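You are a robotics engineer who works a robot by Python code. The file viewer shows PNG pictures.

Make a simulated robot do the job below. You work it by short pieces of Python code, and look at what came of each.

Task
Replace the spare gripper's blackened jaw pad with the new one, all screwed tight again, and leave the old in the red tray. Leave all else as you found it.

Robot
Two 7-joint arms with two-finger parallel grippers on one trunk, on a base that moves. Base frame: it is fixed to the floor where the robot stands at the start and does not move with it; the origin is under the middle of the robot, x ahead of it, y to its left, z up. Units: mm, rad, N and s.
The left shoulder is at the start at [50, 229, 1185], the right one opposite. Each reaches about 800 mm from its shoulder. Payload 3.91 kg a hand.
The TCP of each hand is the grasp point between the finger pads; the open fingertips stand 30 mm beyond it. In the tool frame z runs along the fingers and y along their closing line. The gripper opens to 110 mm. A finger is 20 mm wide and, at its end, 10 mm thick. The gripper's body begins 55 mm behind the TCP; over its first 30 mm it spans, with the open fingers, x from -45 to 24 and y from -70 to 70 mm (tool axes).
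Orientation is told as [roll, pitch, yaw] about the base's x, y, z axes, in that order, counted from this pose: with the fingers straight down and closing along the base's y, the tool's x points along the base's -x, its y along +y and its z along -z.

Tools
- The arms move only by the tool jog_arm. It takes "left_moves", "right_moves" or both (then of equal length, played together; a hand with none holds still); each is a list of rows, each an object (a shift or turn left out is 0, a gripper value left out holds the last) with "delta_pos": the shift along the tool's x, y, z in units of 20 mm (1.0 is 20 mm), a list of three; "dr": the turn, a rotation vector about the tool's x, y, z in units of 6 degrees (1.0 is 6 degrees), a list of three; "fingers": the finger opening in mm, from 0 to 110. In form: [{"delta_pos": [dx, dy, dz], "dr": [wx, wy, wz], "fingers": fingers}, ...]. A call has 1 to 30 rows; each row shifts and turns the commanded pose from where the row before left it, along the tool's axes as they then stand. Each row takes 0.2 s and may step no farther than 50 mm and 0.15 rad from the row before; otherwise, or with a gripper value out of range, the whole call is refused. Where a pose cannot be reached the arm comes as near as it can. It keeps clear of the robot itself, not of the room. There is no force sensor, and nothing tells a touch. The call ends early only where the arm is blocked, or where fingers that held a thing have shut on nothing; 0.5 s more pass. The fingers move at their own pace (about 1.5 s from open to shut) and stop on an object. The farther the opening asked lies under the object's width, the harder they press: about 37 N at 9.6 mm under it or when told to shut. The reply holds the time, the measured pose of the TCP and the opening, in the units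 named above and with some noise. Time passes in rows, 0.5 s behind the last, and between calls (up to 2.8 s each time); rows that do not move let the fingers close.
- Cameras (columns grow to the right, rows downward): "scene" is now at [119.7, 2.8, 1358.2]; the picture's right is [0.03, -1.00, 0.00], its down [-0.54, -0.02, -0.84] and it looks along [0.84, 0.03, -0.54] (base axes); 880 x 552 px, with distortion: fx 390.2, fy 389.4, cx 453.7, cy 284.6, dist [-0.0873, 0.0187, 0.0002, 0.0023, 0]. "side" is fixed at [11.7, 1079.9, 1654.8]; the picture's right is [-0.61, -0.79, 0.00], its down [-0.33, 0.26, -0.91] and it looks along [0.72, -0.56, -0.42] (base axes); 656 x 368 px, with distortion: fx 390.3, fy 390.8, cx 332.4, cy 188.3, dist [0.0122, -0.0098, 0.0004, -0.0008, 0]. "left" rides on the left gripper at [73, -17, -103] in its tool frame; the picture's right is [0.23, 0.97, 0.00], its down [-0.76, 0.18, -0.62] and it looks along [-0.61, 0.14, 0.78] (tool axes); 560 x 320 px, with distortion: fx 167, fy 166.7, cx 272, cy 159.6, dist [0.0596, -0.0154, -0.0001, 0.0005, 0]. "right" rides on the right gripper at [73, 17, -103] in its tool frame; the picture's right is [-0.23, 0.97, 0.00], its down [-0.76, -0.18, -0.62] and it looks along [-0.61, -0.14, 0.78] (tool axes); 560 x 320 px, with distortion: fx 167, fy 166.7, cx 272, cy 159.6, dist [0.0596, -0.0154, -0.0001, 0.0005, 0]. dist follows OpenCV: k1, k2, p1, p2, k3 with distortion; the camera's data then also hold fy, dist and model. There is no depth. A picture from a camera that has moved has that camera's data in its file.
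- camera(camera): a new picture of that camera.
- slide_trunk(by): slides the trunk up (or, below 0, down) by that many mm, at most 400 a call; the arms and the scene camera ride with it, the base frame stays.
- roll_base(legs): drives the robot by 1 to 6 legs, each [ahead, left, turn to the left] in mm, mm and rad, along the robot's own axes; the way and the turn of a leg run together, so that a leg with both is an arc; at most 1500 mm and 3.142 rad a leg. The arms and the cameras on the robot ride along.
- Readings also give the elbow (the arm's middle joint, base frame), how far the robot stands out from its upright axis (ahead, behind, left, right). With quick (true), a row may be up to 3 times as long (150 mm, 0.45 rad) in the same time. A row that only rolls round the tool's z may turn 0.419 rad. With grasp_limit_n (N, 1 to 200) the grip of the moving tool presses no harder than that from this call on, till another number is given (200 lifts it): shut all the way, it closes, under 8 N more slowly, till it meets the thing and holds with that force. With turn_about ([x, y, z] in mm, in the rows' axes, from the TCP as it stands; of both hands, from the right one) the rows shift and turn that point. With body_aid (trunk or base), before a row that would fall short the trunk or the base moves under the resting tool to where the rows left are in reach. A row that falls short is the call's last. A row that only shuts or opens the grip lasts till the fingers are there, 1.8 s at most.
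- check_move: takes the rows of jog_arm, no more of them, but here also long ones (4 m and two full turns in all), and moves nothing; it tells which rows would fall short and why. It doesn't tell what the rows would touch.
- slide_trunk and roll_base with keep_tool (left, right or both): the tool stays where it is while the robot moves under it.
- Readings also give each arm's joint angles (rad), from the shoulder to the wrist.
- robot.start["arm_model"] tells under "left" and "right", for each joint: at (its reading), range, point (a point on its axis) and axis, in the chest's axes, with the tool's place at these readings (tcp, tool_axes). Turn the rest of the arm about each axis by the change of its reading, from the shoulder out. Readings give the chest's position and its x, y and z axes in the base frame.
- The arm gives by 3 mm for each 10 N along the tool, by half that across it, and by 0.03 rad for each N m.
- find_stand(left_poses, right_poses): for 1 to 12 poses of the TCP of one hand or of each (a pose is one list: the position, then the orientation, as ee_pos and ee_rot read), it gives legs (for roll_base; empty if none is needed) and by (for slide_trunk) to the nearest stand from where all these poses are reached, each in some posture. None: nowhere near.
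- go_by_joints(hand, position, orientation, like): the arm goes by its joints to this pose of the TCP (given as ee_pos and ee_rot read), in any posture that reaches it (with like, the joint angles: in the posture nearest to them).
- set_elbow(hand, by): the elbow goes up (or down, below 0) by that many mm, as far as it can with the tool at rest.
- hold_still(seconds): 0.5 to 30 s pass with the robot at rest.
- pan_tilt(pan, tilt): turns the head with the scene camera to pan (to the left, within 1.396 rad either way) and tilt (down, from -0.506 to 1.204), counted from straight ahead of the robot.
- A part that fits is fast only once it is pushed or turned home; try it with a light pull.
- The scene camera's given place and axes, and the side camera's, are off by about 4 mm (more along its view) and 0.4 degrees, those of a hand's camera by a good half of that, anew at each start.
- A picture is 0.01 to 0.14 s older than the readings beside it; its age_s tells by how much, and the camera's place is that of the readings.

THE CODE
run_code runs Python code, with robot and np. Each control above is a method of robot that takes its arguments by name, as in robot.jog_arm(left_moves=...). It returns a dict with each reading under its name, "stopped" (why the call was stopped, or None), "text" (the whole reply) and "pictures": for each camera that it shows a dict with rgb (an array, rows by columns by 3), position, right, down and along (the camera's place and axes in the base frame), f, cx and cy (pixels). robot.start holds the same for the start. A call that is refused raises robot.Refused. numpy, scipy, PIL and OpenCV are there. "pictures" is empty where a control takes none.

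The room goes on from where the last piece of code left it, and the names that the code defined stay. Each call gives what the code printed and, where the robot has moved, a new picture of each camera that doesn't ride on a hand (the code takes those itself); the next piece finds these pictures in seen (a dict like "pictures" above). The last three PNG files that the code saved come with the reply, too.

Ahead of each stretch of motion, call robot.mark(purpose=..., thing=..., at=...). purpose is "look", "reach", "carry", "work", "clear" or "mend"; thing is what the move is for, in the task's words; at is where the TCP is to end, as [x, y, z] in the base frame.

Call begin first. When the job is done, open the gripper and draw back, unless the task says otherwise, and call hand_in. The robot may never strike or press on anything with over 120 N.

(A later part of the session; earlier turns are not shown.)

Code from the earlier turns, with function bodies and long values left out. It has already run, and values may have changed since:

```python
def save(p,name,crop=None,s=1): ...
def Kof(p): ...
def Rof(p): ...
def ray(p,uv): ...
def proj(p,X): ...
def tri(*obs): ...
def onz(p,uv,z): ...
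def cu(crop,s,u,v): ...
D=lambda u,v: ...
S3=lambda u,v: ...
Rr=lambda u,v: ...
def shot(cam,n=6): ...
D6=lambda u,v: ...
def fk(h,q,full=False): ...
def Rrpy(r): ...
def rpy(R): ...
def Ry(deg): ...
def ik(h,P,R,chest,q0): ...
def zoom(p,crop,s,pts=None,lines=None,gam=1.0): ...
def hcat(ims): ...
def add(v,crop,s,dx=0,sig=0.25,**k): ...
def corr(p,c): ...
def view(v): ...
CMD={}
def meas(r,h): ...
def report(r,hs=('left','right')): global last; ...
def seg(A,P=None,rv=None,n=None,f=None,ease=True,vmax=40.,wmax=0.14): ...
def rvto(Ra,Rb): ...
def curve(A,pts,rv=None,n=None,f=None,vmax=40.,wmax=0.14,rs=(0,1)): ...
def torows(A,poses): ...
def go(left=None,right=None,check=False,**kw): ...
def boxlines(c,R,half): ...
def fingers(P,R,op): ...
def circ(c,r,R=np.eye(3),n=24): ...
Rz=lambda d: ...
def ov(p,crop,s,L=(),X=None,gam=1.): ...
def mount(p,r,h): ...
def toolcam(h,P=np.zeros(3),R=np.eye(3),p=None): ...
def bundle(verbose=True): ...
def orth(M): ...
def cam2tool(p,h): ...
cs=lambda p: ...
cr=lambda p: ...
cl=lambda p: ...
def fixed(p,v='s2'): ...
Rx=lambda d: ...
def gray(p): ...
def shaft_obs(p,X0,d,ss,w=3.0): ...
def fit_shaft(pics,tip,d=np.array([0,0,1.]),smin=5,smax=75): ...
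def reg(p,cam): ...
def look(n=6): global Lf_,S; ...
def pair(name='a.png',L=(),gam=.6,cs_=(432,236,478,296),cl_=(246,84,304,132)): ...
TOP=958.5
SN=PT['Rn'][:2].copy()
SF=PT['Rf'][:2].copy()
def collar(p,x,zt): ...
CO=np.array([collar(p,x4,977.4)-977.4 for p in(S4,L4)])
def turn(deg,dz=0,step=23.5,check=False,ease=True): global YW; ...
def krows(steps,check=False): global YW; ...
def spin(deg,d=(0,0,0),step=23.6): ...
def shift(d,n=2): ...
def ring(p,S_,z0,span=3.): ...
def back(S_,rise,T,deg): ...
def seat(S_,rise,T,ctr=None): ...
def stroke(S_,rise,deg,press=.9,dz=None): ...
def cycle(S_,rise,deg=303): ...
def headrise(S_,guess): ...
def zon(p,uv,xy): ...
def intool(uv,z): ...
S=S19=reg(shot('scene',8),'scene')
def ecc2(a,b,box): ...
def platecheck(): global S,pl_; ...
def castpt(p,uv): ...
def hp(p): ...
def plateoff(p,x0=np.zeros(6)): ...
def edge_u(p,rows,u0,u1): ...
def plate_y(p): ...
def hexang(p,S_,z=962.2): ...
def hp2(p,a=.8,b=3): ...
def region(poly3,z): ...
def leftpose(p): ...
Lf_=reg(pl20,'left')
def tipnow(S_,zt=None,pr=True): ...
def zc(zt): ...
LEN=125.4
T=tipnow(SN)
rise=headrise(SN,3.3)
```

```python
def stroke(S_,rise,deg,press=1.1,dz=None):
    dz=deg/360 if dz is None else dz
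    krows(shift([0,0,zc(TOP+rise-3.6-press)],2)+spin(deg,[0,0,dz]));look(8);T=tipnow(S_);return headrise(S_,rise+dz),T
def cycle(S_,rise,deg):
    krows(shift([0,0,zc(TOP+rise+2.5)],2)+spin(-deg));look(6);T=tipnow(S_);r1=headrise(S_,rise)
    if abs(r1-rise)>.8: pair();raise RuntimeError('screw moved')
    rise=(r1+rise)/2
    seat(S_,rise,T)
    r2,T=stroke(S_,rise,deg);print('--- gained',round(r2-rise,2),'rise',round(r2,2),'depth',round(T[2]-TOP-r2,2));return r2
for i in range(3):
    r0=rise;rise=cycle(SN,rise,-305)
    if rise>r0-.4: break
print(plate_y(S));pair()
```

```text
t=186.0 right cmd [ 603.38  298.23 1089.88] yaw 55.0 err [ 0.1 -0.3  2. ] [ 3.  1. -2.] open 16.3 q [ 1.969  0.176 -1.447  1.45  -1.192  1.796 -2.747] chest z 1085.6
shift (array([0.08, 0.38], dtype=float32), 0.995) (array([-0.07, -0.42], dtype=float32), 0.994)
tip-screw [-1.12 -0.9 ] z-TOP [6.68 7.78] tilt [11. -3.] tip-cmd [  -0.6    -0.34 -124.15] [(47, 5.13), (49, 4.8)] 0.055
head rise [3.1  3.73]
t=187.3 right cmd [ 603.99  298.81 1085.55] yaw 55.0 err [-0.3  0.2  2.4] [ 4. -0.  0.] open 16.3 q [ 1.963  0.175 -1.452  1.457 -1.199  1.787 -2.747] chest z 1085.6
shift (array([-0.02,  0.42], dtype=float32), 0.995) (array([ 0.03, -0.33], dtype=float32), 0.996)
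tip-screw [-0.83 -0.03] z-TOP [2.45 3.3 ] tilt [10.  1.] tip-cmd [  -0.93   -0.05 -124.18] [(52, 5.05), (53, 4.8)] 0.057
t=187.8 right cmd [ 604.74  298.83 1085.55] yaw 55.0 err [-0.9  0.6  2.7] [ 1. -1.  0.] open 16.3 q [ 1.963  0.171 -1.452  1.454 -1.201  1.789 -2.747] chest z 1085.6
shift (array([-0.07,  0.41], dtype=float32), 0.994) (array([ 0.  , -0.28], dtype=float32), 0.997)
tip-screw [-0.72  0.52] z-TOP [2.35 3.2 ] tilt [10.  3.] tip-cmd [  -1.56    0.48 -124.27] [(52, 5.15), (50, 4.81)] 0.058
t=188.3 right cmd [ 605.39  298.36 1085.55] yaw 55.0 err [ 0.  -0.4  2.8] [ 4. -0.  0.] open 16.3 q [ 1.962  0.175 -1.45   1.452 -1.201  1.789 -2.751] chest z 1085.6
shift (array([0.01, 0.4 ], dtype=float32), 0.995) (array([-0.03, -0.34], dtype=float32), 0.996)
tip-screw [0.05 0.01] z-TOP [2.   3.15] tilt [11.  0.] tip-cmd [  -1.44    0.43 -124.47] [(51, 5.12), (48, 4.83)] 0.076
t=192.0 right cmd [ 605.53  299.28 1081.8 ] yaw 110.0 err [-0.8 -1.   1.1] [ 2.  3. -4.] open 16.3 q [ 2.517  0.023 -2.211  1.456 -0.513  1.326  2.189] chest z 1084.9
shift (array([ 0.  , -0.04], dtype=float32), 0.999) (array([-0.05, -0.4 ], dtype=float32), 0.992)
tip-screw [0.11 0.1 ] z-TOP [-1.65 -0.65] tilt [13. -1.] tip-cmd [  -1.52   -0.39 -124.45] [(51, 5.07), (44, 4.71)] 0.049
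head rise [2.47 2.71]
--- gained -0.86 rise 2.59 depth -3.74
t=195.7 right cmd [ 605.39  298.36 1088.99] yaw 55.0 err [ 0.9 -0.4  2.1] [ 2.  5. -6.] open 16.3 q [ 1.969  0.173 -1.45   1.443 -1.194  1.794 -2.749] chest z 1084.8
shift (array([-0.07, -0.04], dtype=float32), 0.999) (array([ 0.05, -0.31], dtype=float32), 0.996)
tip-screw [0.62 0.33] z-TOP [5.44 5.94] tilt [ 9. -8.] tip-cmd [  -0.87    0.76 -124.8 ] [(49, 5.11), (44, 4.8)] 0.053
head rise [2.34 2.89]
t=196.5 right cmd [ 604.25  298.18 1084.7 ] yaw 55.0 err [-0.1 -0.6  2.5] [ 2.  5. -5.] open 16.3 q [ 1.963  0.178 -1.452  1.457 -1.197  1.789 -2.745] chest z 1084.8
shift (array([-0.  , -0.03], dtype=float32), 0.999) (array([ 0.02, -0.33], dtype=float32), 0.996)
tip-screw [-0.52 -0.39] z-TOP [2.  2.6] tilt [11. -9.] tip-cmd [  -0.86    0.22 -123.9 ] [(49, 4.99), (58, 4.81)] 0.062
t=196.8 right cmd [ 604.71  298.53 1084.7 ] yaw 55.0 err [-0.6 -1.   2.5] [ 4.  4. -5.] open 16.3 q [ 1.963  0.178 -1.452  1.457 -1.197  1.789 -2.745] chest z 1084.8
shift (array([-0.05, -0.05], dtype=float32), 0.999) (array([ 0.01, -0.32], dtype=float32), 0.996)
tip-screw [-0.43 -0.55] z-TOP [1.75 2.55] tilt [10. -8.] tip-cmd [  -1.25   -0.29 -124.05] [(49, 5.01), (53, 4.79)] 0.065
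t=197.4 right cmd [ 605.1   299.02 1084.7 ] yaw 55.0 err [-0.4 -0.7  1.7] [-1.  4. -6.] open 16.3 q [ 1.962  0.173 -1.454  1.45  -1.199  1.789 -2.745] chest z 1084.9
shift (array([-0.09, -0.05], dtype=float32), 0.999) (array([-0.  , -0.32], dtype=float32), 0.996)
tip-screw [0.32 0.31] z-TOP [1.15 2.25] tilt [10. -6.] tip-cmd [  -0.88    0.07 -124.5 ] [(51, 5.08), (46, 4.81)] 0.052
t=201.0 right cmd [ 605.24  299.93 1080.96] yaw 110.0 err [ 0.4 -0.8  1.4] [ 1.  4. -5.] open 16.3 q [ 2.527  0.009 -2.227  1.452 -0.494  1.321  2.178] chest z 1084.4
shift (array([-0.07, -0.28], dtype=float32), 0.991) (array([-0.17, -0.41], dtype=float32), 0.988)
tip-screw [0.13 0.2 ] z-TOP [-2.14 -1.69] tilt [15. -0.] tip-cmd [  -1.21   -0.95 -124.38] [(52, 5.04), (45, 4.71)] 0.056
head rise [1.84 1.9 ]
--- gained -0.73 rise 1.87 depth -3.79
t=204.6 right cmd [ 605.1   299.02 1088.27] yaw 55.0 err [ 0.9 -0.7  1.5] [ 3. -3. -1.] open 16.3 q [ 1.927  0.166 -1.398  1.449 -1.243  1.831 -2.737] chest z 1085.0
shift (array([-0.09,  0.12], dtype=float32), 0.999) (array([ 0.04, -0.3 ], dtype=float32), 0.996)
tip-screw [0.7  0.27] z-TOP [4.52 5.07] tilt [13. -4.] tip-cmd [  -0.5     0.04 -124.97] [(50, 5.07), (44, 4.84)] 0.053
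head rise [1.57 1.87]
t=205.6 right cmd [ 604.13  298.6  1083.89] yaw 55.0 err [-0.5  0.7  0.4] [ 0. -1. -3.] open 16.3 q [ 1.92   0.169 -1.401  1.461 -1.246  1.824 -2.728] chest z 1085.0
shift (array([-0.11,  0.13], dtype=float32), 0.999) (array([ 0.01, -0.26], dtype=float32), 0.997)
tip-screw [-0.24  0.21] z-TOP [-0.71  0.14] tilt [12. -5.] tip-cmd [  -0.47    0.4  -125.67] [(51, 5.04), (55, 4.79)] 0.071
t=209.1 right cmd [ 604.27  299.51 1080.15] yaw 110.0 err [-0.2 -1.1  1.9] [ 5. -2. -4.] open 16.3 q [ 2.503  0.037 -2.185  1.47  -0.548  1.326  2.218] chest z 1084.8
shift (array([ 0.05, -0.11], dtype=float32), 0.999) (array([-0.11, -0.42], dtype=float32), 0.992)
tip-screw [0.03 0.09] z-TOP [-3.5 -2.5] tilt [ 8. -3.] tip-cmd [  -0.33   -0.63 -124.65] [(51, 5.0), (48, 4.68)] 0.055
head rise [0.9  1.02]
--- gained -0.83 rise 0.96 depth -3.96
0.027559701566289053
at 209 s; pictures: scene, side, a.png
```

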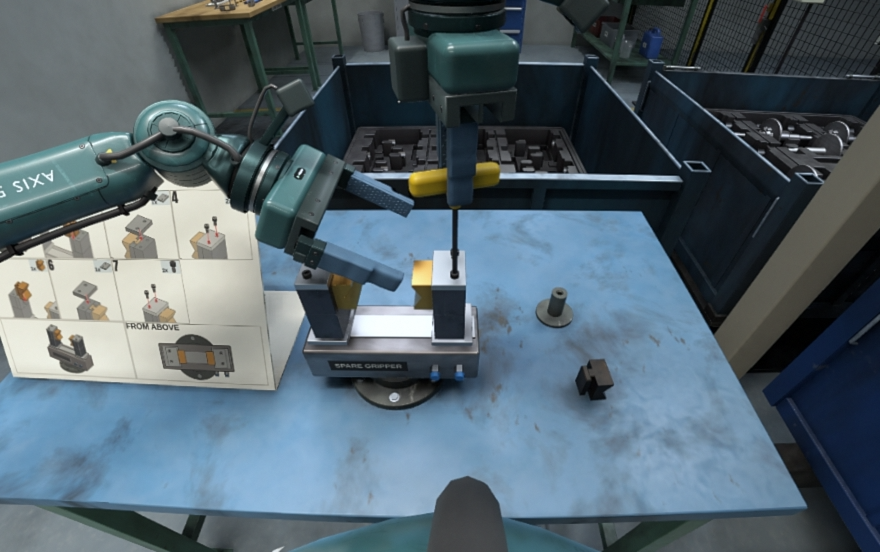

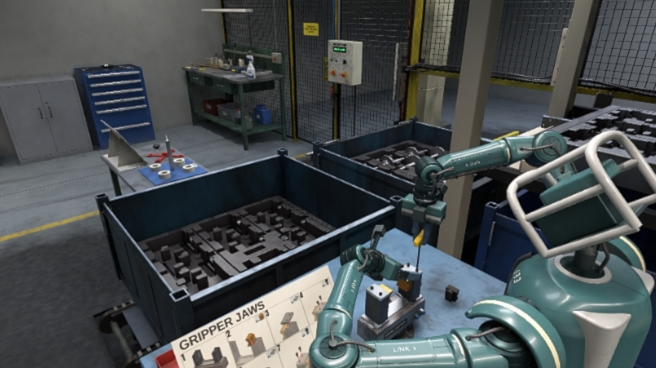

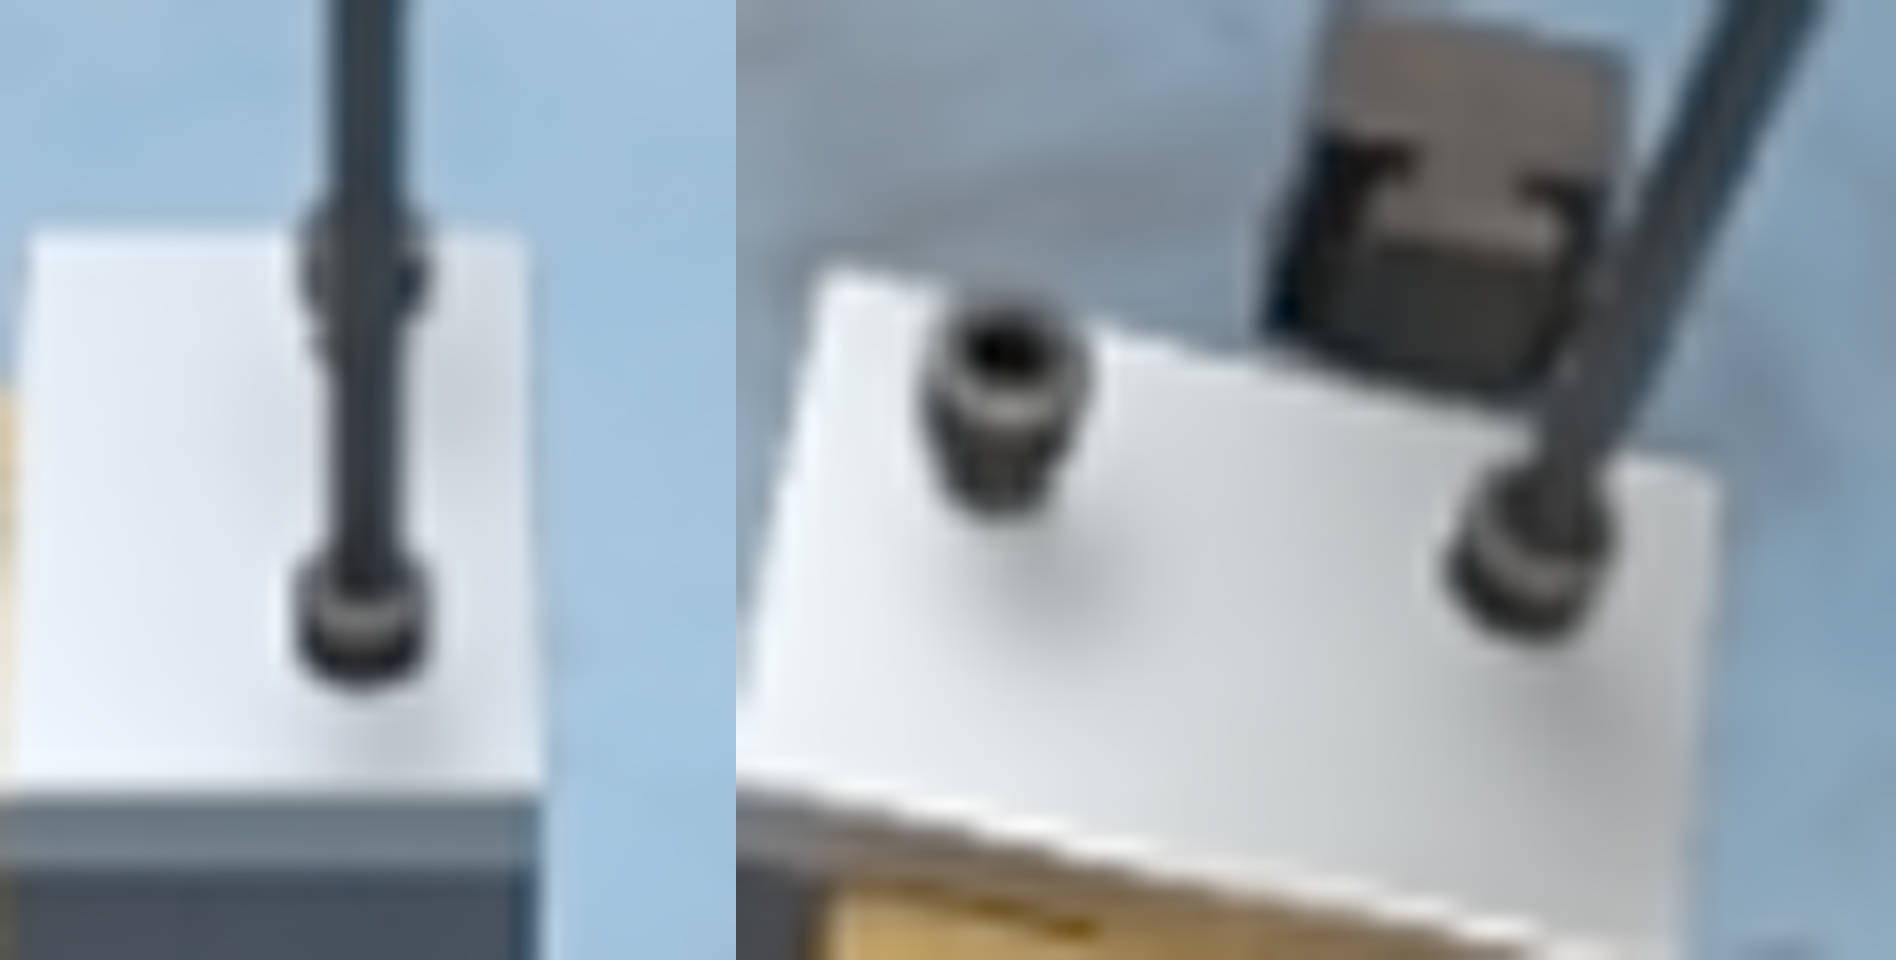

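```python
riseN=rise;LEN=125.2
robot.mark(purpose='work',thing='far screw: screw in',at=[636,300.5,1082])
d=np.r_[SF-SN+[.1,0],0]
krows(shift([0,0,zc(TOP+4+2.6)],2)+spin(304,d))
look(8);T=tipnow(SF);rise=headrise(SF,4.);pair('b.png',L=[circ(np.r_[SF,TOP+4],4.7)])
T=seat(SF,4.,T);headrise(SF,4.);pair()
```

```text
Traceback (most recent call last):
  File "code72", line 5, in <module>
    krows(shift([0,0,zc(TOP+4+2.6)],2)+spin(304,d))
    ~~~~~^^^^^^^^^^^^^^^^^^^^^^^^^^^^^^^^^^^^^^^^^^
  File "code27", line 11, in krows
    r=robot.jog_arm(right_moves=rows,turn_about=[float(v) for v in ta]);CMD['right']=(P,R);YW=y
Refused: row 4 steps farther than a row can; nothing moved
at 209 s; pictures: scene, side
```

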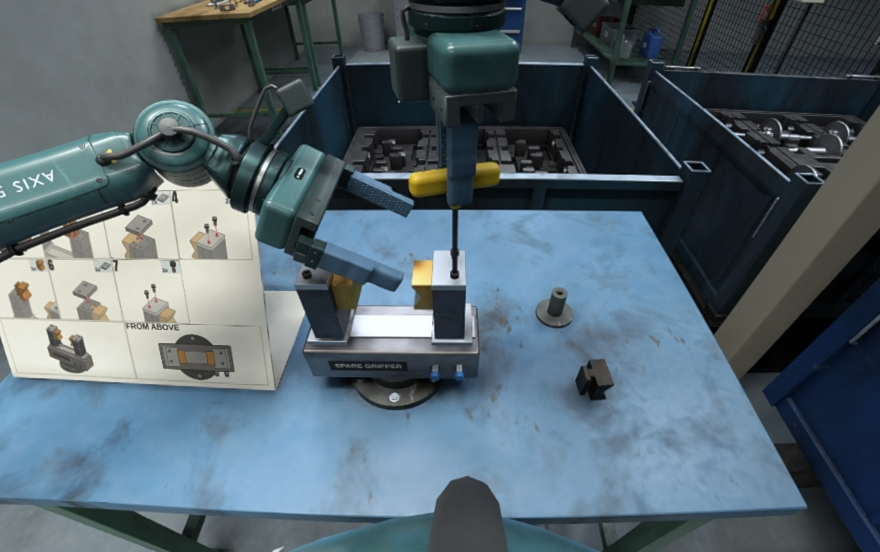

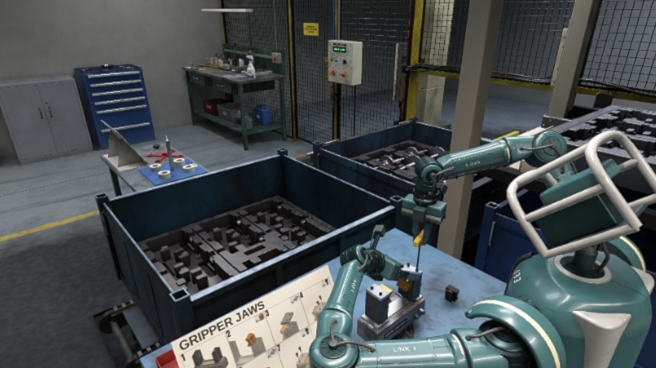

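```python
def transfer(d,deg,dz):
    tail=[(d*.2,8),(d*.35,8),(d*.3,6),(d*.15,3)]
    n=int(np.ceil((deg-25-12)/23.6))
    return shift([0,0,dz],2)+[(np.zeros(3),12)]+[(np.zeros(3),(deg-25-12)/n)]*n+tail
krows(transfer(d,304,zc(TOP+4+2.6)))
look(8);T=tipnow(SF);rise=headrise(SF,4.);pair('b.png',L=[circ(np.r_[SF,TOP+4],4.7)])
T=seat(SF,4.,T);headrise(SF,4.);pair()
```

```text
t=213.2 right cmd [ 635.98  300.51 1090.3 ] yaw 54.0 err [ 1.6 -1.3  0.9] [ 3.  0. -1.] open 16.3 q [ 1.944  0.129 -1.45   1.3   -1.246  1.822 -2.84 ] chest z 1084.9
shift (array([-0.02,  0.33], dtype=float32), 0.995) (array([ 0.09, -0.35], dtype=float32), 0.987)
tip-screw [ 0.62 -0.34] z-TOP [6.55 7.  ] tilt [10. -9.] tip-cmd [   0.3    -0.14 -125.02] [(38, 4.91), (53, 4.93)] 0.069
head rise [3.44 4.39]
t=214.1 right cmd [ 635.48  300.67 1085.9 ] yaw 54.0 err [1.  0.2 0.3] [-1. -0. -5.] open 16.3 q [ 1.937  0.129 -1.456  1.314 -1.253  1.813 -2.826] chest z 1084.9
shift (array([-0.1,  0.4], dtype=float32), 0.995) (array([ 0.11, -0.29], dtype=float32), 0.988)
tip-screw [0.37 0.27] z-TOP [2.1 2.1] tilt [ 4. -5.] tip-cmd [   0.54    0.32 -125.3 ] [(43, 5.23), (58, 4.91)] 0.052
head rise [3.48 4.44]
at 214 s; pictures: scene, side, b.png, a.png
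```

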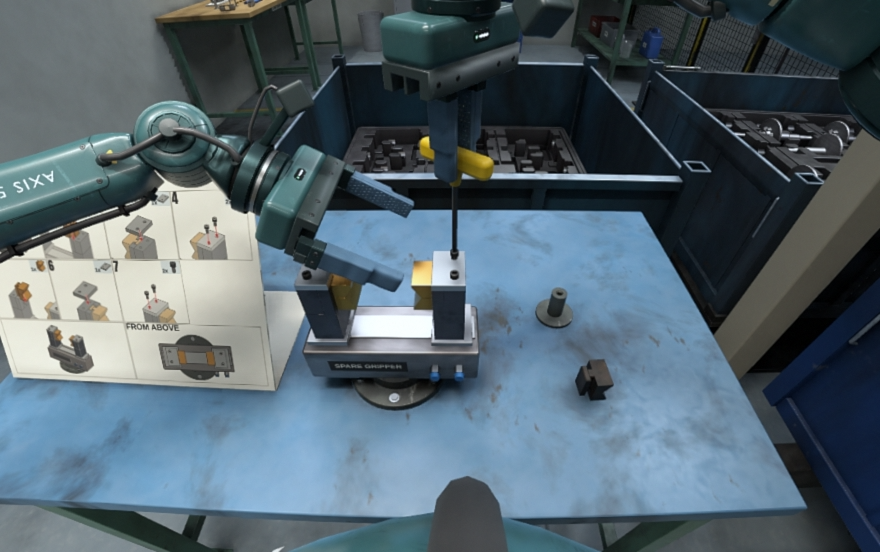

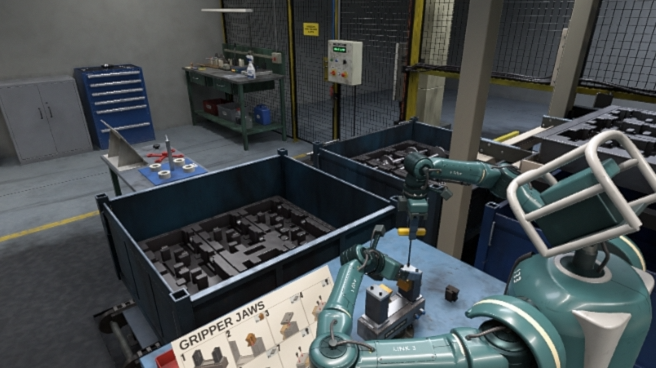

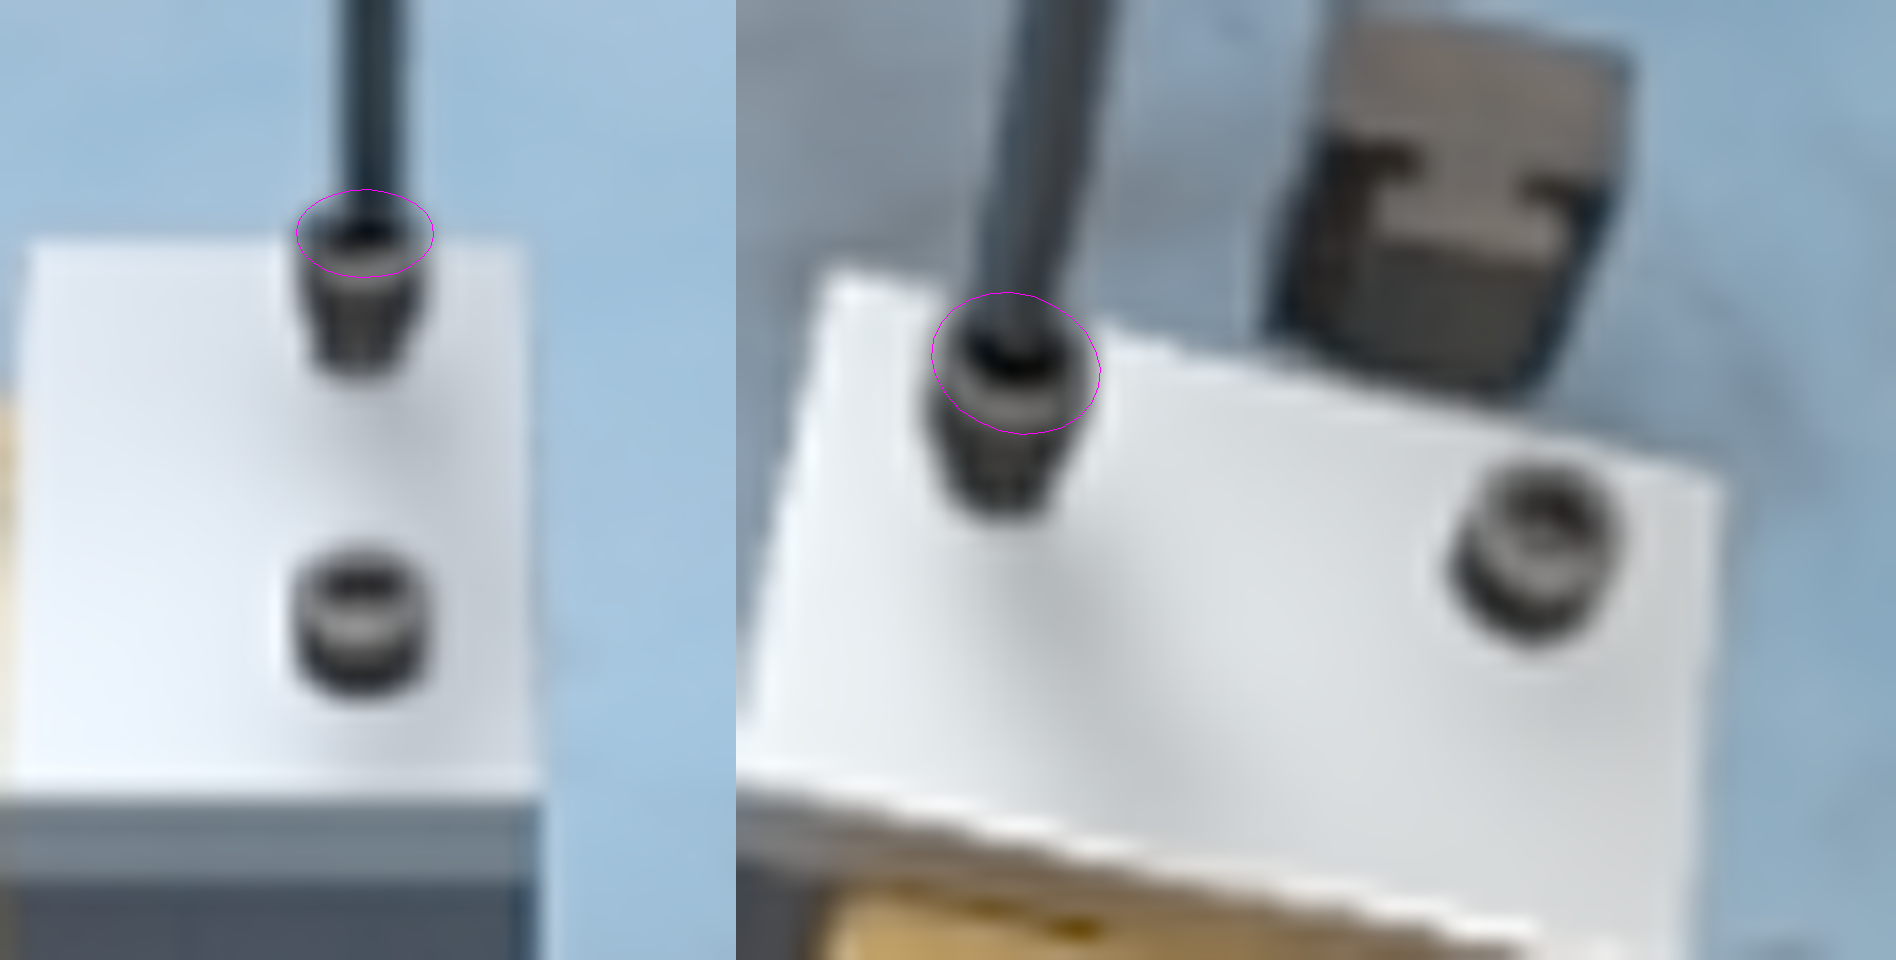

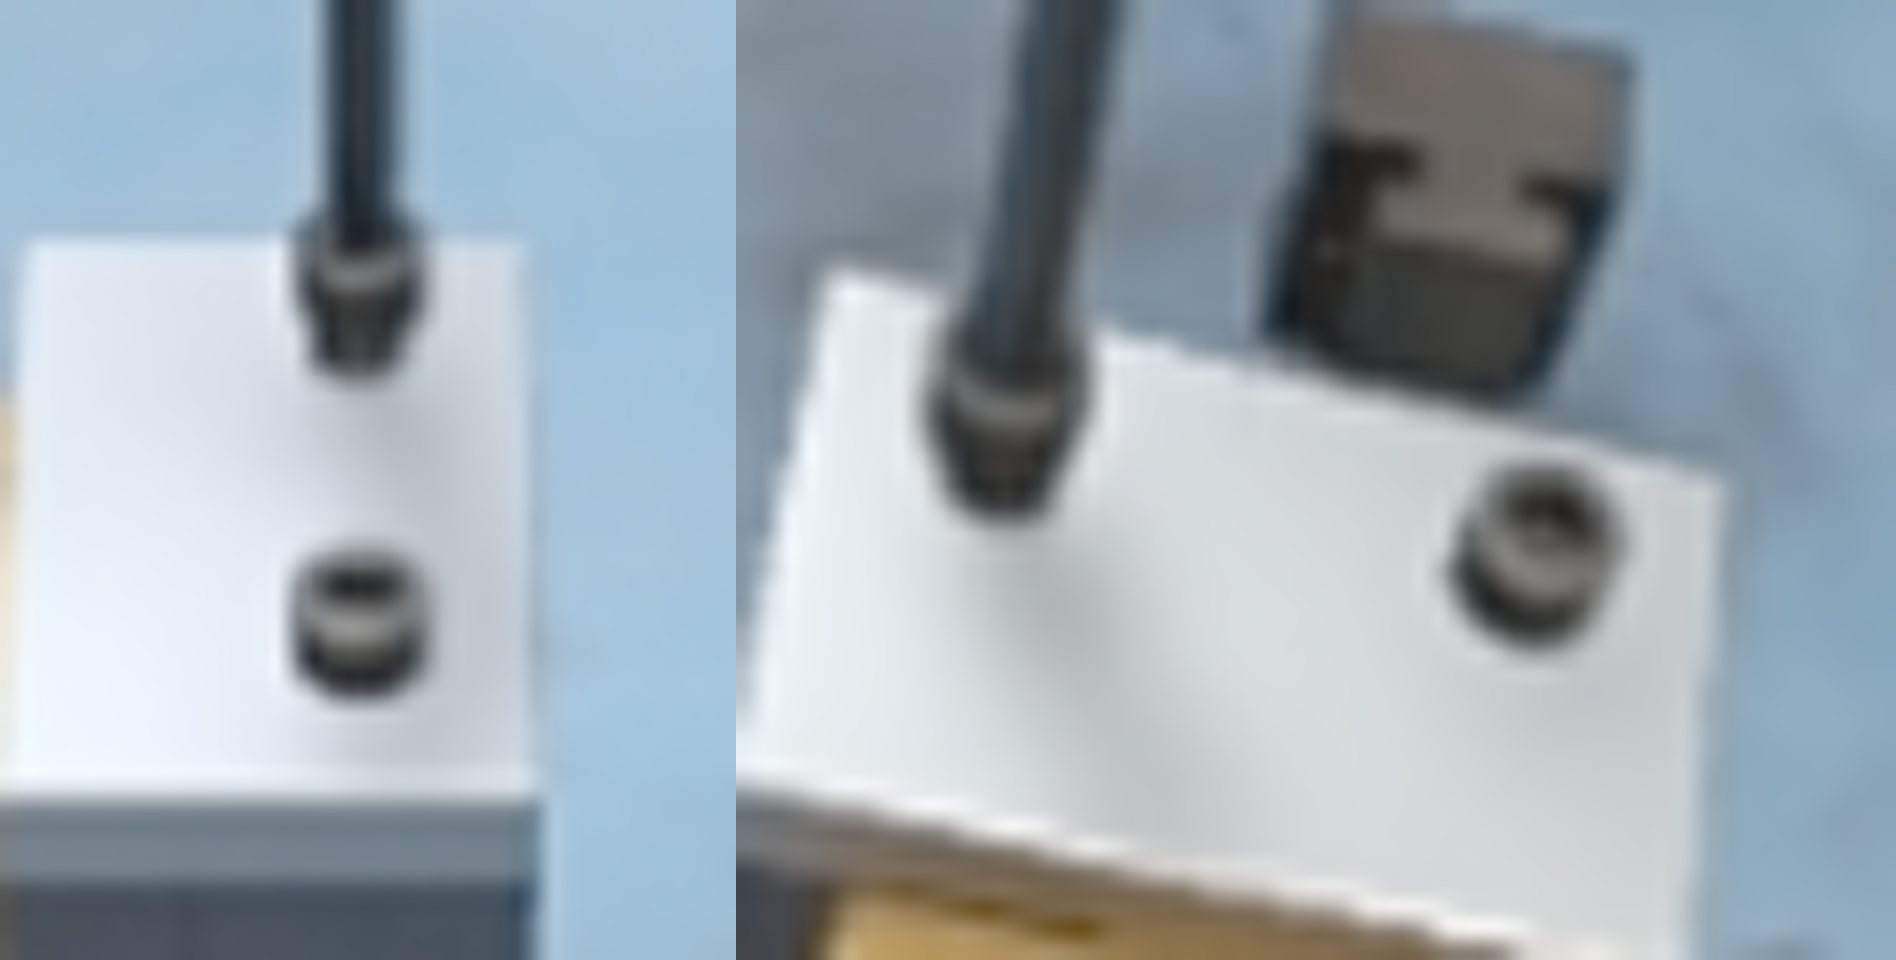

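```python
krows(shift([0,-.15,zc(TOP+4-4.7)],2)+[([0,0,-.03],-12)]*6+[([0,.04,-.055],-232/11)]*10+[([0,0,0],-116/11)]*2)
look(8);T=tipnow(SF);rise=headrise(SF,3.3);print(plate_y(S));pair()
```

```text
t=218.6 right cmd [ 635.63  301.85 1082.27] yaw 110.0 err [ 0.5 -0.   1.9] [ 4. -2.  0.] open 16.3 q [ 2.443 -0.012 -2.217  1.314 -0.543  1.381  2.14 ] chest z 1083.1
shift (array([ 0.03, -0.23], dtype=float32), 0.994) (array([-0.14, -0.37], dtype=float32), 0.987)
tip-screw [0.47 0.07] z-TOP [-0.18 -0.33] tilt [ 3. 13.] tip-cmd [   0.5    -1.06 -124.03] [(46, 4.85), (63, 4.93)] 0.066
head rise [2.86 3.5 ]
0.027383255948583384
at 219 s; pictures: scene, side, a.png
```

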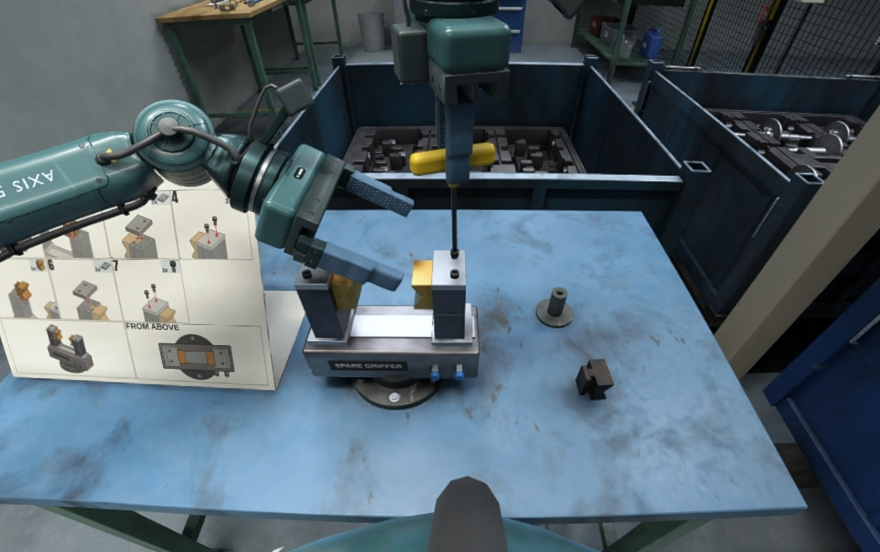

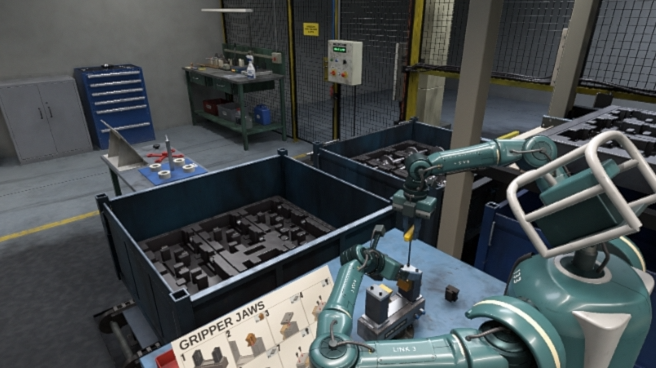

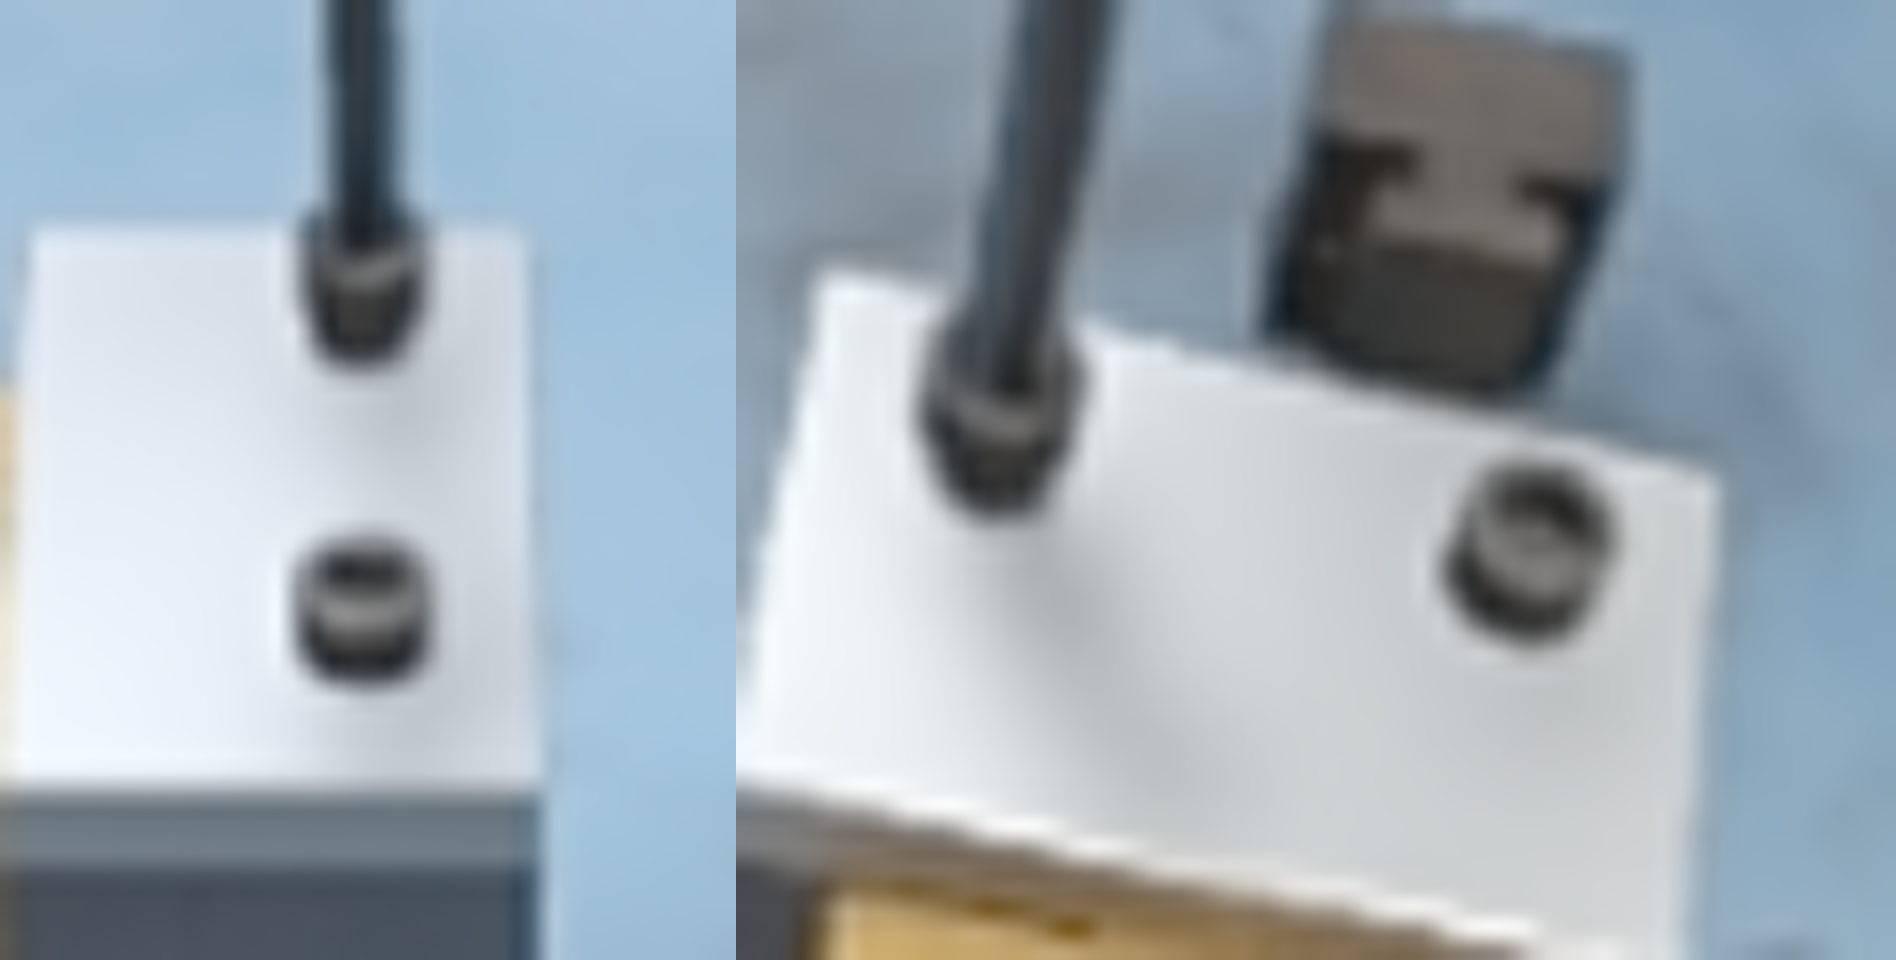

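```python
SF0=SF.copy();SF=SF0+[.3,.05];FREE=[np.array([.4,.1])]*4
for i in range(3):
    r0=rise;rise=cycle(SF,rise,-305)
    if rise>r0-.4: break
print(plate_y(S));pair()
```

```text
t=222.3 right cmd [ 635.49  300.93 1089.38] yaw 55.0 err [ 0.4 -1.9  0.8] [-2.  2. -1.] open 16.3 q [ 1.939  0.127 -1.443  1.306 -1.253  1.827 -2.85 ] chest z 1084.3
shift (array([-0.02,  0.13], dtype=float32), 0.998) (array([ 0.11, -0.36], dtype=float32), 0.987)
tip-screw [-1.38 -2.55] z-TOP [5.48 5.83] tilt [15. 13.] tip-cmd [  -0.92   -2.71 -125.23] [(40, 4.94), (54, 4.86)] 0.055
head rise [2.39 3.74]
t=223.3 right cmd [ 636.4   302.47 1085.02] yaw 55.0 err [-1.4 -0.9  0.1] [ 1. -1. -4.] open 16.3 q [ 1.932  0.127 -1.447  1.309 -1.26   1.817 -2.847] chest z 1084.2
shift (array([0.02, 0.15], dtype=float32), 0.998) (array([ 0.15, -0.42], dtype=float32), 0.984)
tip-screw [-0.15  0.12] z-TOP [1.77 1.52] tilt [13.  4.] tip-cmd [  -0.6    -1.58 -124.88] [(44, 4.99), (59, 4.84)] 0.041
t=226.8 right cmd [ 636.54  303.38 1081.28] yaw 110.0 err [-0.1 -0.9  2.4] [-3. -4. -5.] open 16.3 q [ 2.431 -0.009 -2.197  1.312 -0.569  1.389  2.161] chest z 1083.8
shift (array([-0.11, -0.17], dtype=float32), 0.997) (array([-0.15, -0.25], dtype=float32), 0.989)
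tip-screw [0.23 0.11] z-TOP [-1.17 -1.22] tilt [ 5. 11.] tip-cmd [  -0.35   -2.5  -123.98] [(47, 4.81), (63, 4.94)] 0.063
head rise [1.62 2.61]
--- gained -1.01 rise 2.11 depth -3.31
t=230.5 right cmd [ 636.4   302.47 1088.31] yaw 55.0 err [-0.1 -1.4  0.6] [2. 1. 0.] open 16.3 q [ 1.927  0.12  -1.429  1.299 -1.269  1.831 -2.848] chest z 1083.8
shift (array([-0.03, -0.11], dtype=float32), 0.998) (array([ 0.08, -0.37], dtype=float32), 0.987)
tip-screw [-0.43  1.45] z-TOP [3.96 3.71] tilt [14. -1.] tip-cmd [  -0.88   -0.25 -125.98] [(40, 4.78), (57, 4.87)] 0.048
head rise [1.34 3.04]
t=231.3 right cmd [ 636.45  301.1  1084.05] yaw 55.0 err [ 0.  -1.5  3. ] [ 7. -2. -4.] open 16.3 q [ 1.923  0.131 -1.429  1.314 -1.269  1.827 -2.84 ] chest z 1083.9
shift (array([ 0.03, -0.09], dtype=float32), 0.998) (array([-0.06, -0.43], dtype=float32), 0.985)
tip-screw [-1.42  0.55] z-TOP [2.8  2.65] tilt [16. -6.] tip-cmd [  -1.91    0.22 -122.83] [(45, 4.92), (60, 4.86)] 0.055
t=231.6 right cmd [ 637.73  300.6  1084.05] yaw 55.0 err [-1.2 -1.   3.1] [ 7. -2. -4.] open 16.3 q [ 1.923  0.131 -1.429  1.314 -1.269  1.826 -2.841] chest z 1083.9
shift (array([-0.  , -0.11], dtype=float32), 0.998) (array([-0.12, -0.42], dtype=float32), 0.985)
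tip-screw [-1.38  0.58] z-TOP [2.7  2.65] tilt [14. -6.] tip-cmd [  -3.15    0.75 -122.88] [(45, 4.79), (60, 4.87)] 0.05
t=232.2 right cmd [ 638.97  300.08 1084.05] yaw 55.0 err [-0.5  1.3  0.7] [ 5.  7. -4.] open 16.3 q [ 1.916  0.129 -1.433  1.304 -1.269  1.827 -2.85 ] chest z 1085.1
shift (array([-0.03, -0.19], dtype=float32), 0.997) (array([ 0.14, -0.46], dtype=float32), 0.984)
tip-screw [ 0.24 -0.11] z-TOP [-0.1  -0.45] tilt [22. -5.] tip-cmd [  -2.77    0.58 -125.83] [(44, 4.98), (60, 4.88)] 0.071
t=235.7 right cmd [ 639.1   300.99 1080.3 ] yaw 110.0 err [-0.9 -0.8  2.6] [-1.  7. -2.] open 16.3 q [ 2.403  0.01  -2.169  1.307 -0.602  1.407  2.168] chest z 1085.6
shift (array([ 0.04, -0.05], dtype=float32), 0.999) (array([-0.28, -0.3 ], dtype=float32), 0.982)
tip-screw [0.4  0.11] z-TOP [-2.   -1.85] tilt [ 19. -14.] tip-cmd [  -2.75   -0.12 -123.73] [(47, 4.89), (63, 4.9)] 0.06
head rise [0.65 1.9 ]
--- gained -0.87 rise 1.28 depth -3.2
t=239.4 right cmd [ 638.97  300.08 1087.48] yaw 55.0 err [ 0.   0.8 -0.4] [ 4. -4.  0.] open 16.3 q [ 1.927  0.131 -1.44   1.311 -1.269  1.82  -2.852] chest z 1085.2
shift (array([0.06, 0.47], dtype=float32), 0.994) (array([ 0.05, -0.34], dtype=float32), 0.987)
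tip-screw [3.2  1.98] z-TOP [2.18 2.68] tilt [ -5. -26.] tip-cmd [   0.19    2.67 -126.55] [(40, 5.13), (56, 4.86)] 0.075
head rise [0.54 1.93]
t=240.3 right cmd [ 635.88  299.3  1083.16] yaw 55.0 err [0.4 0.7 4.1] [ 5. -5. -2.] open 16.3 q [ 1.925  0.14  -1.436  1.33  -1.269  1.815 -2.838] chest z 1085.4
shift (array([0.1 , 0.45], dtype=float32), 0.995) (array([-0.17, -0.42], dtype=float32), 0.984)
tip-screw [0.9  1.97] z-TOP [0.96 1.76] tilt [-11. -31.] tip-cmd [   0.98    3.43 -123.3 ] [(46, 5.08), (61, 4.8)] 0.067
t=240.8 right cmd [ 635.07  297.53 1083.16] yaw 55.0 err [-1.7 -0.1  3.9] [ 5. -5. -2.] open 16.4 q [ 1.925  0.145 -1.435  1.34  -1.267  1.815 -2.836] chest z 1085.2
shift (array([0.13, 0.39], dtype=float32), 0.995) (array([-0.04, -0.56], dtype=float32), 0.991)
tip-screw [0.71 1.82] z-TOP [1.01 2.21] tilt [-18. -40.] tip-cmd [   1.6     5.06 -123.05] [(46, 5.06), (60, 4.87)] 0.07
t=241.4 right cmd [ 634.43  295.89 1083.16] yaw 55.0 err [-2.   0.5  2.6] [ 8. -4. -2.] open 16.3 q [ 1.923  0.152 -1.433  1.346 -1.264  1.817 -2.836] chest z 1085.2
shift (array([0.08, 0.38], dtype=float32), 0.995) (array([-0.15, -0.41], dtype=float32), 0.984)
tip-screw [0.75 1.78] z-TOP [0.81 2.06] tilt [-24. -53.] tip-cmd [   2.28    6.66 -123.23] [(46, 5.0), (60, 4.85)] 0.07
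t=241.9 right cmd [ 633.75  294.29 1083.16] yaw 55.0 err [-1.   0.4  2.8] [10. -3. -1.] open 16.3 q [ 1.922  0.157 -1.433  1.351 -1.264  1.817 -2.834] chest z 1085.2
shift (array([0.08, 0.36], dtype=float32), 0.995) (array([-0.18, -0.39], dtype=float32), 0.985)
tip-screw [0.78 1.72] z-TOP [0.66 1.96] tilt [-30. -67.] tip-cmd [   2.98    8.2  -123.35] [(46, 4.98), (59, 4.83)] 0.074
t=242.5 right cmd [ 633.05  292.74 1083.16] yaw 55.0 err [-0.1 -0.   1.5] [ 9.  2. -2.] open 16.3 q [ 1.92   0.162 -1.433  1.358 -1.262  1.817 -2.833] chest z 1085.1
Traceback (most recent call last):
  File "code75", line 4, in <module>
    r0=rise;rise=cycle(SF,rise,-305)
                 ~~~~~^^^^^^^^^^^^^^
  File "code71", line 9, in cycle
    seat(S_,rise,T)
    ~~~~^^^^^^^^^^^
  File "code34", line 13, in seat
    pair();raise RuntimeError('no entry')
           ^^^^^^^^^^^^^^^^^^^^^^^^^^^^^^
RuntimeError: no entry
at 242 s; pictures: scene, side, a.png
```

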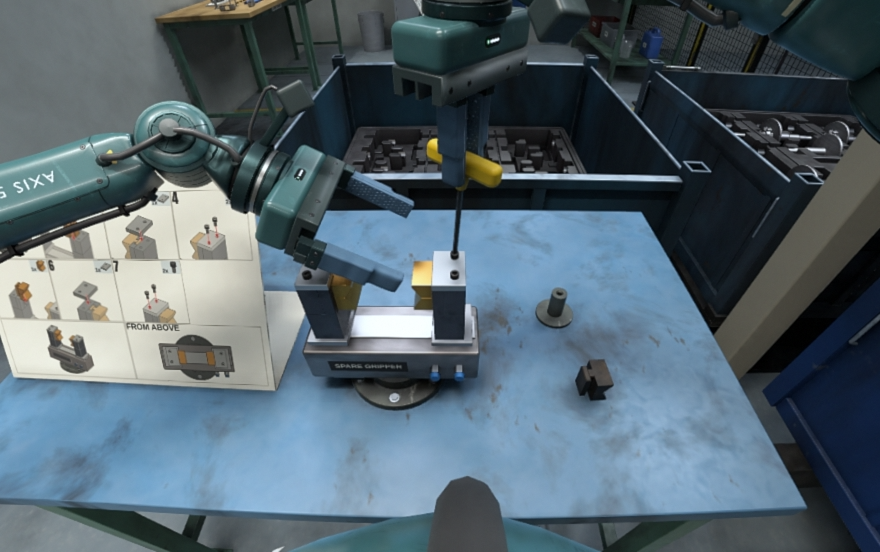

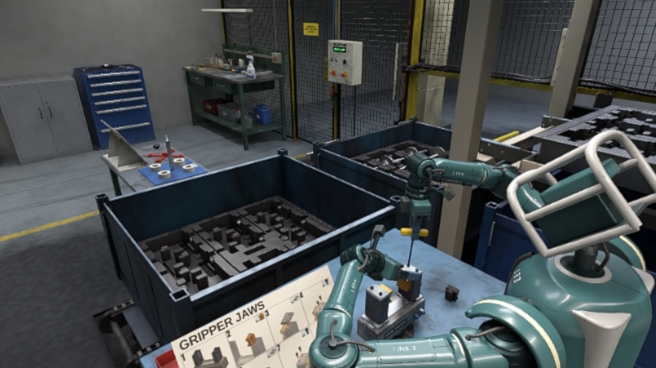

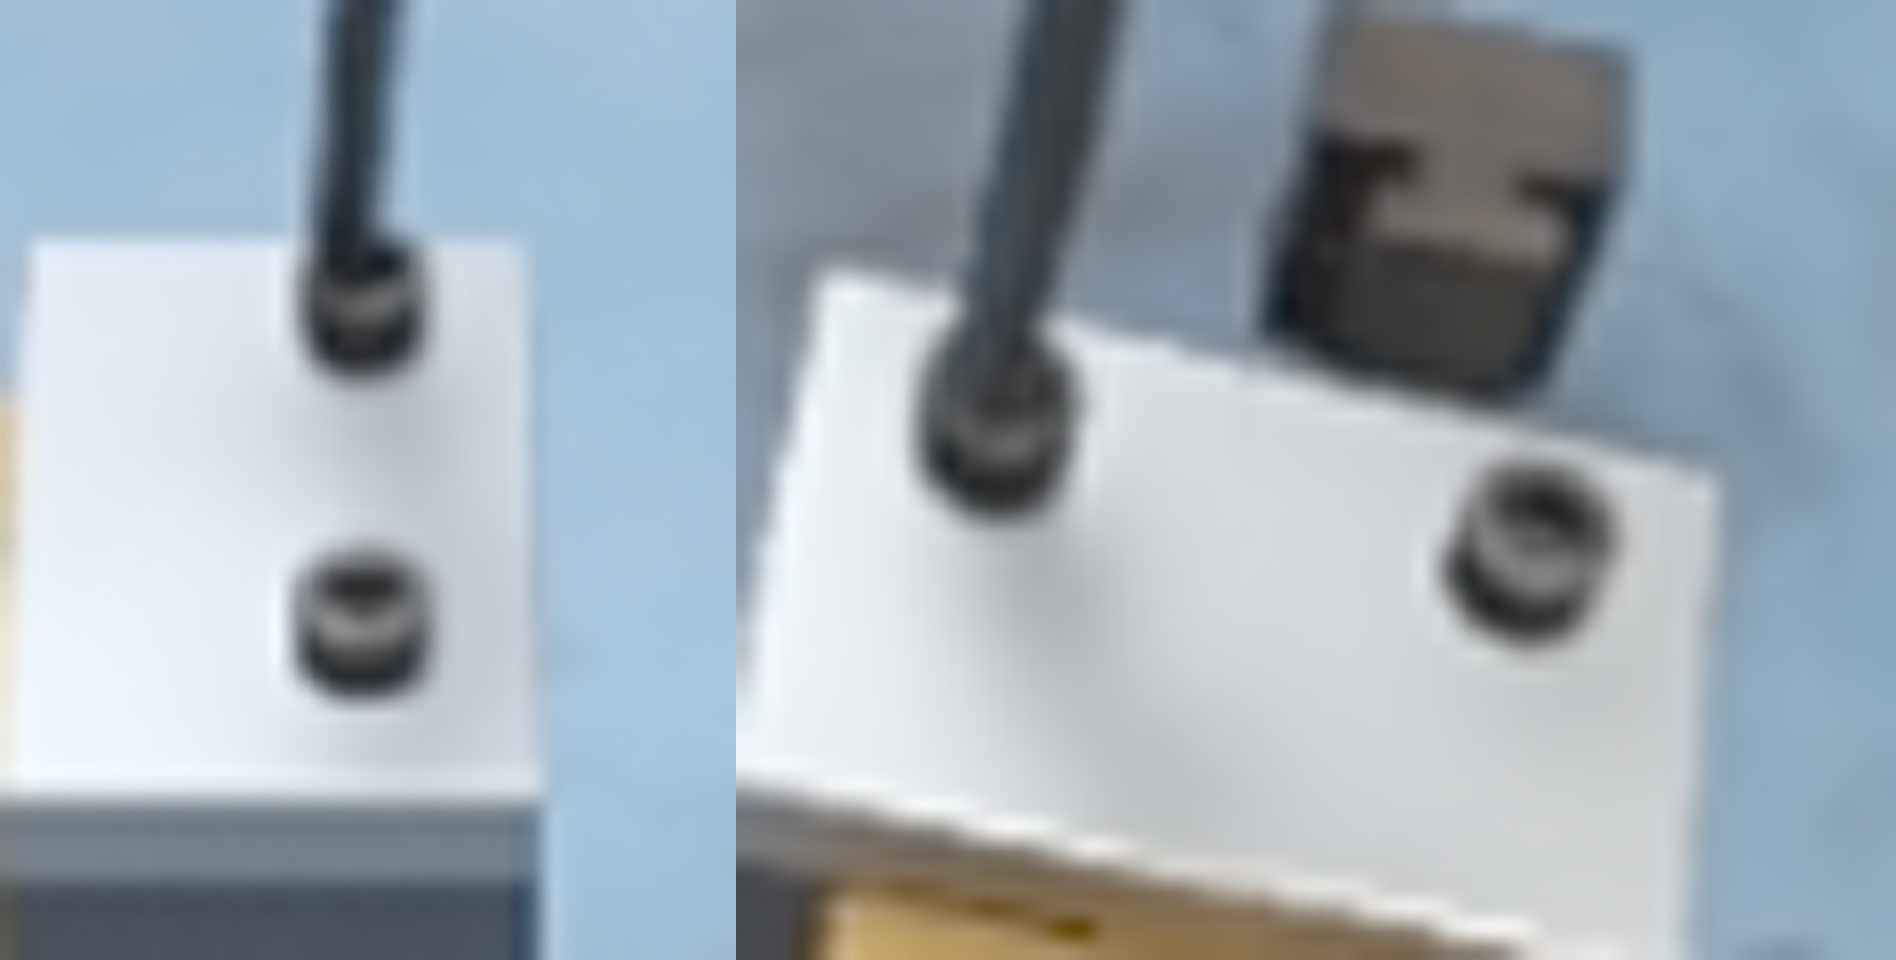

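```python
def shaftnow(S_,guess=(0,0)):
    zt=CMD['right'][0][2]-LEN
    x,a,b=fit_shaft([S,Lf_],np.r_[S_,zt],d=np.r_[guess,1],smin=12)
    z=np.array([collar(p,x,zt) for p in(S,Lf_)])-CO
    print('tip-screw',(x[:2]-S_).round(2),'z-TOP',(z-TOP).round(2),'tilt',(x[2:]*1000).round(0),'tip-cmd',(np.r_[x[:2],z.mean()]-CMD['right'][0]).round(2),a,b)
    return np.r_[x[:2],z.mean()],x[2:]
look(8);T,tl=shaftnow(SF,(-.03,-.07));print('lean in tool axes',CMD['right'][1].T@np.r_[tl,0]*1000);pair()
```

```text
shift (array([0.04, 0.38], dtype=float32), 0.995) (array([ 0.02, -0.4 ], dtype=float32), 0.988)
tip-screw [0.19 0.15] z-TOP [-0.94  0.56] tilt [-30. -70.] tip-cmd [   3.09    8.18 -124.85] [(47, 4.97), (58, 4.81)] 0.06
lean in tool axes [ 74.547 -15.527   0.   ]
at 242 s; pictures: a.png
```

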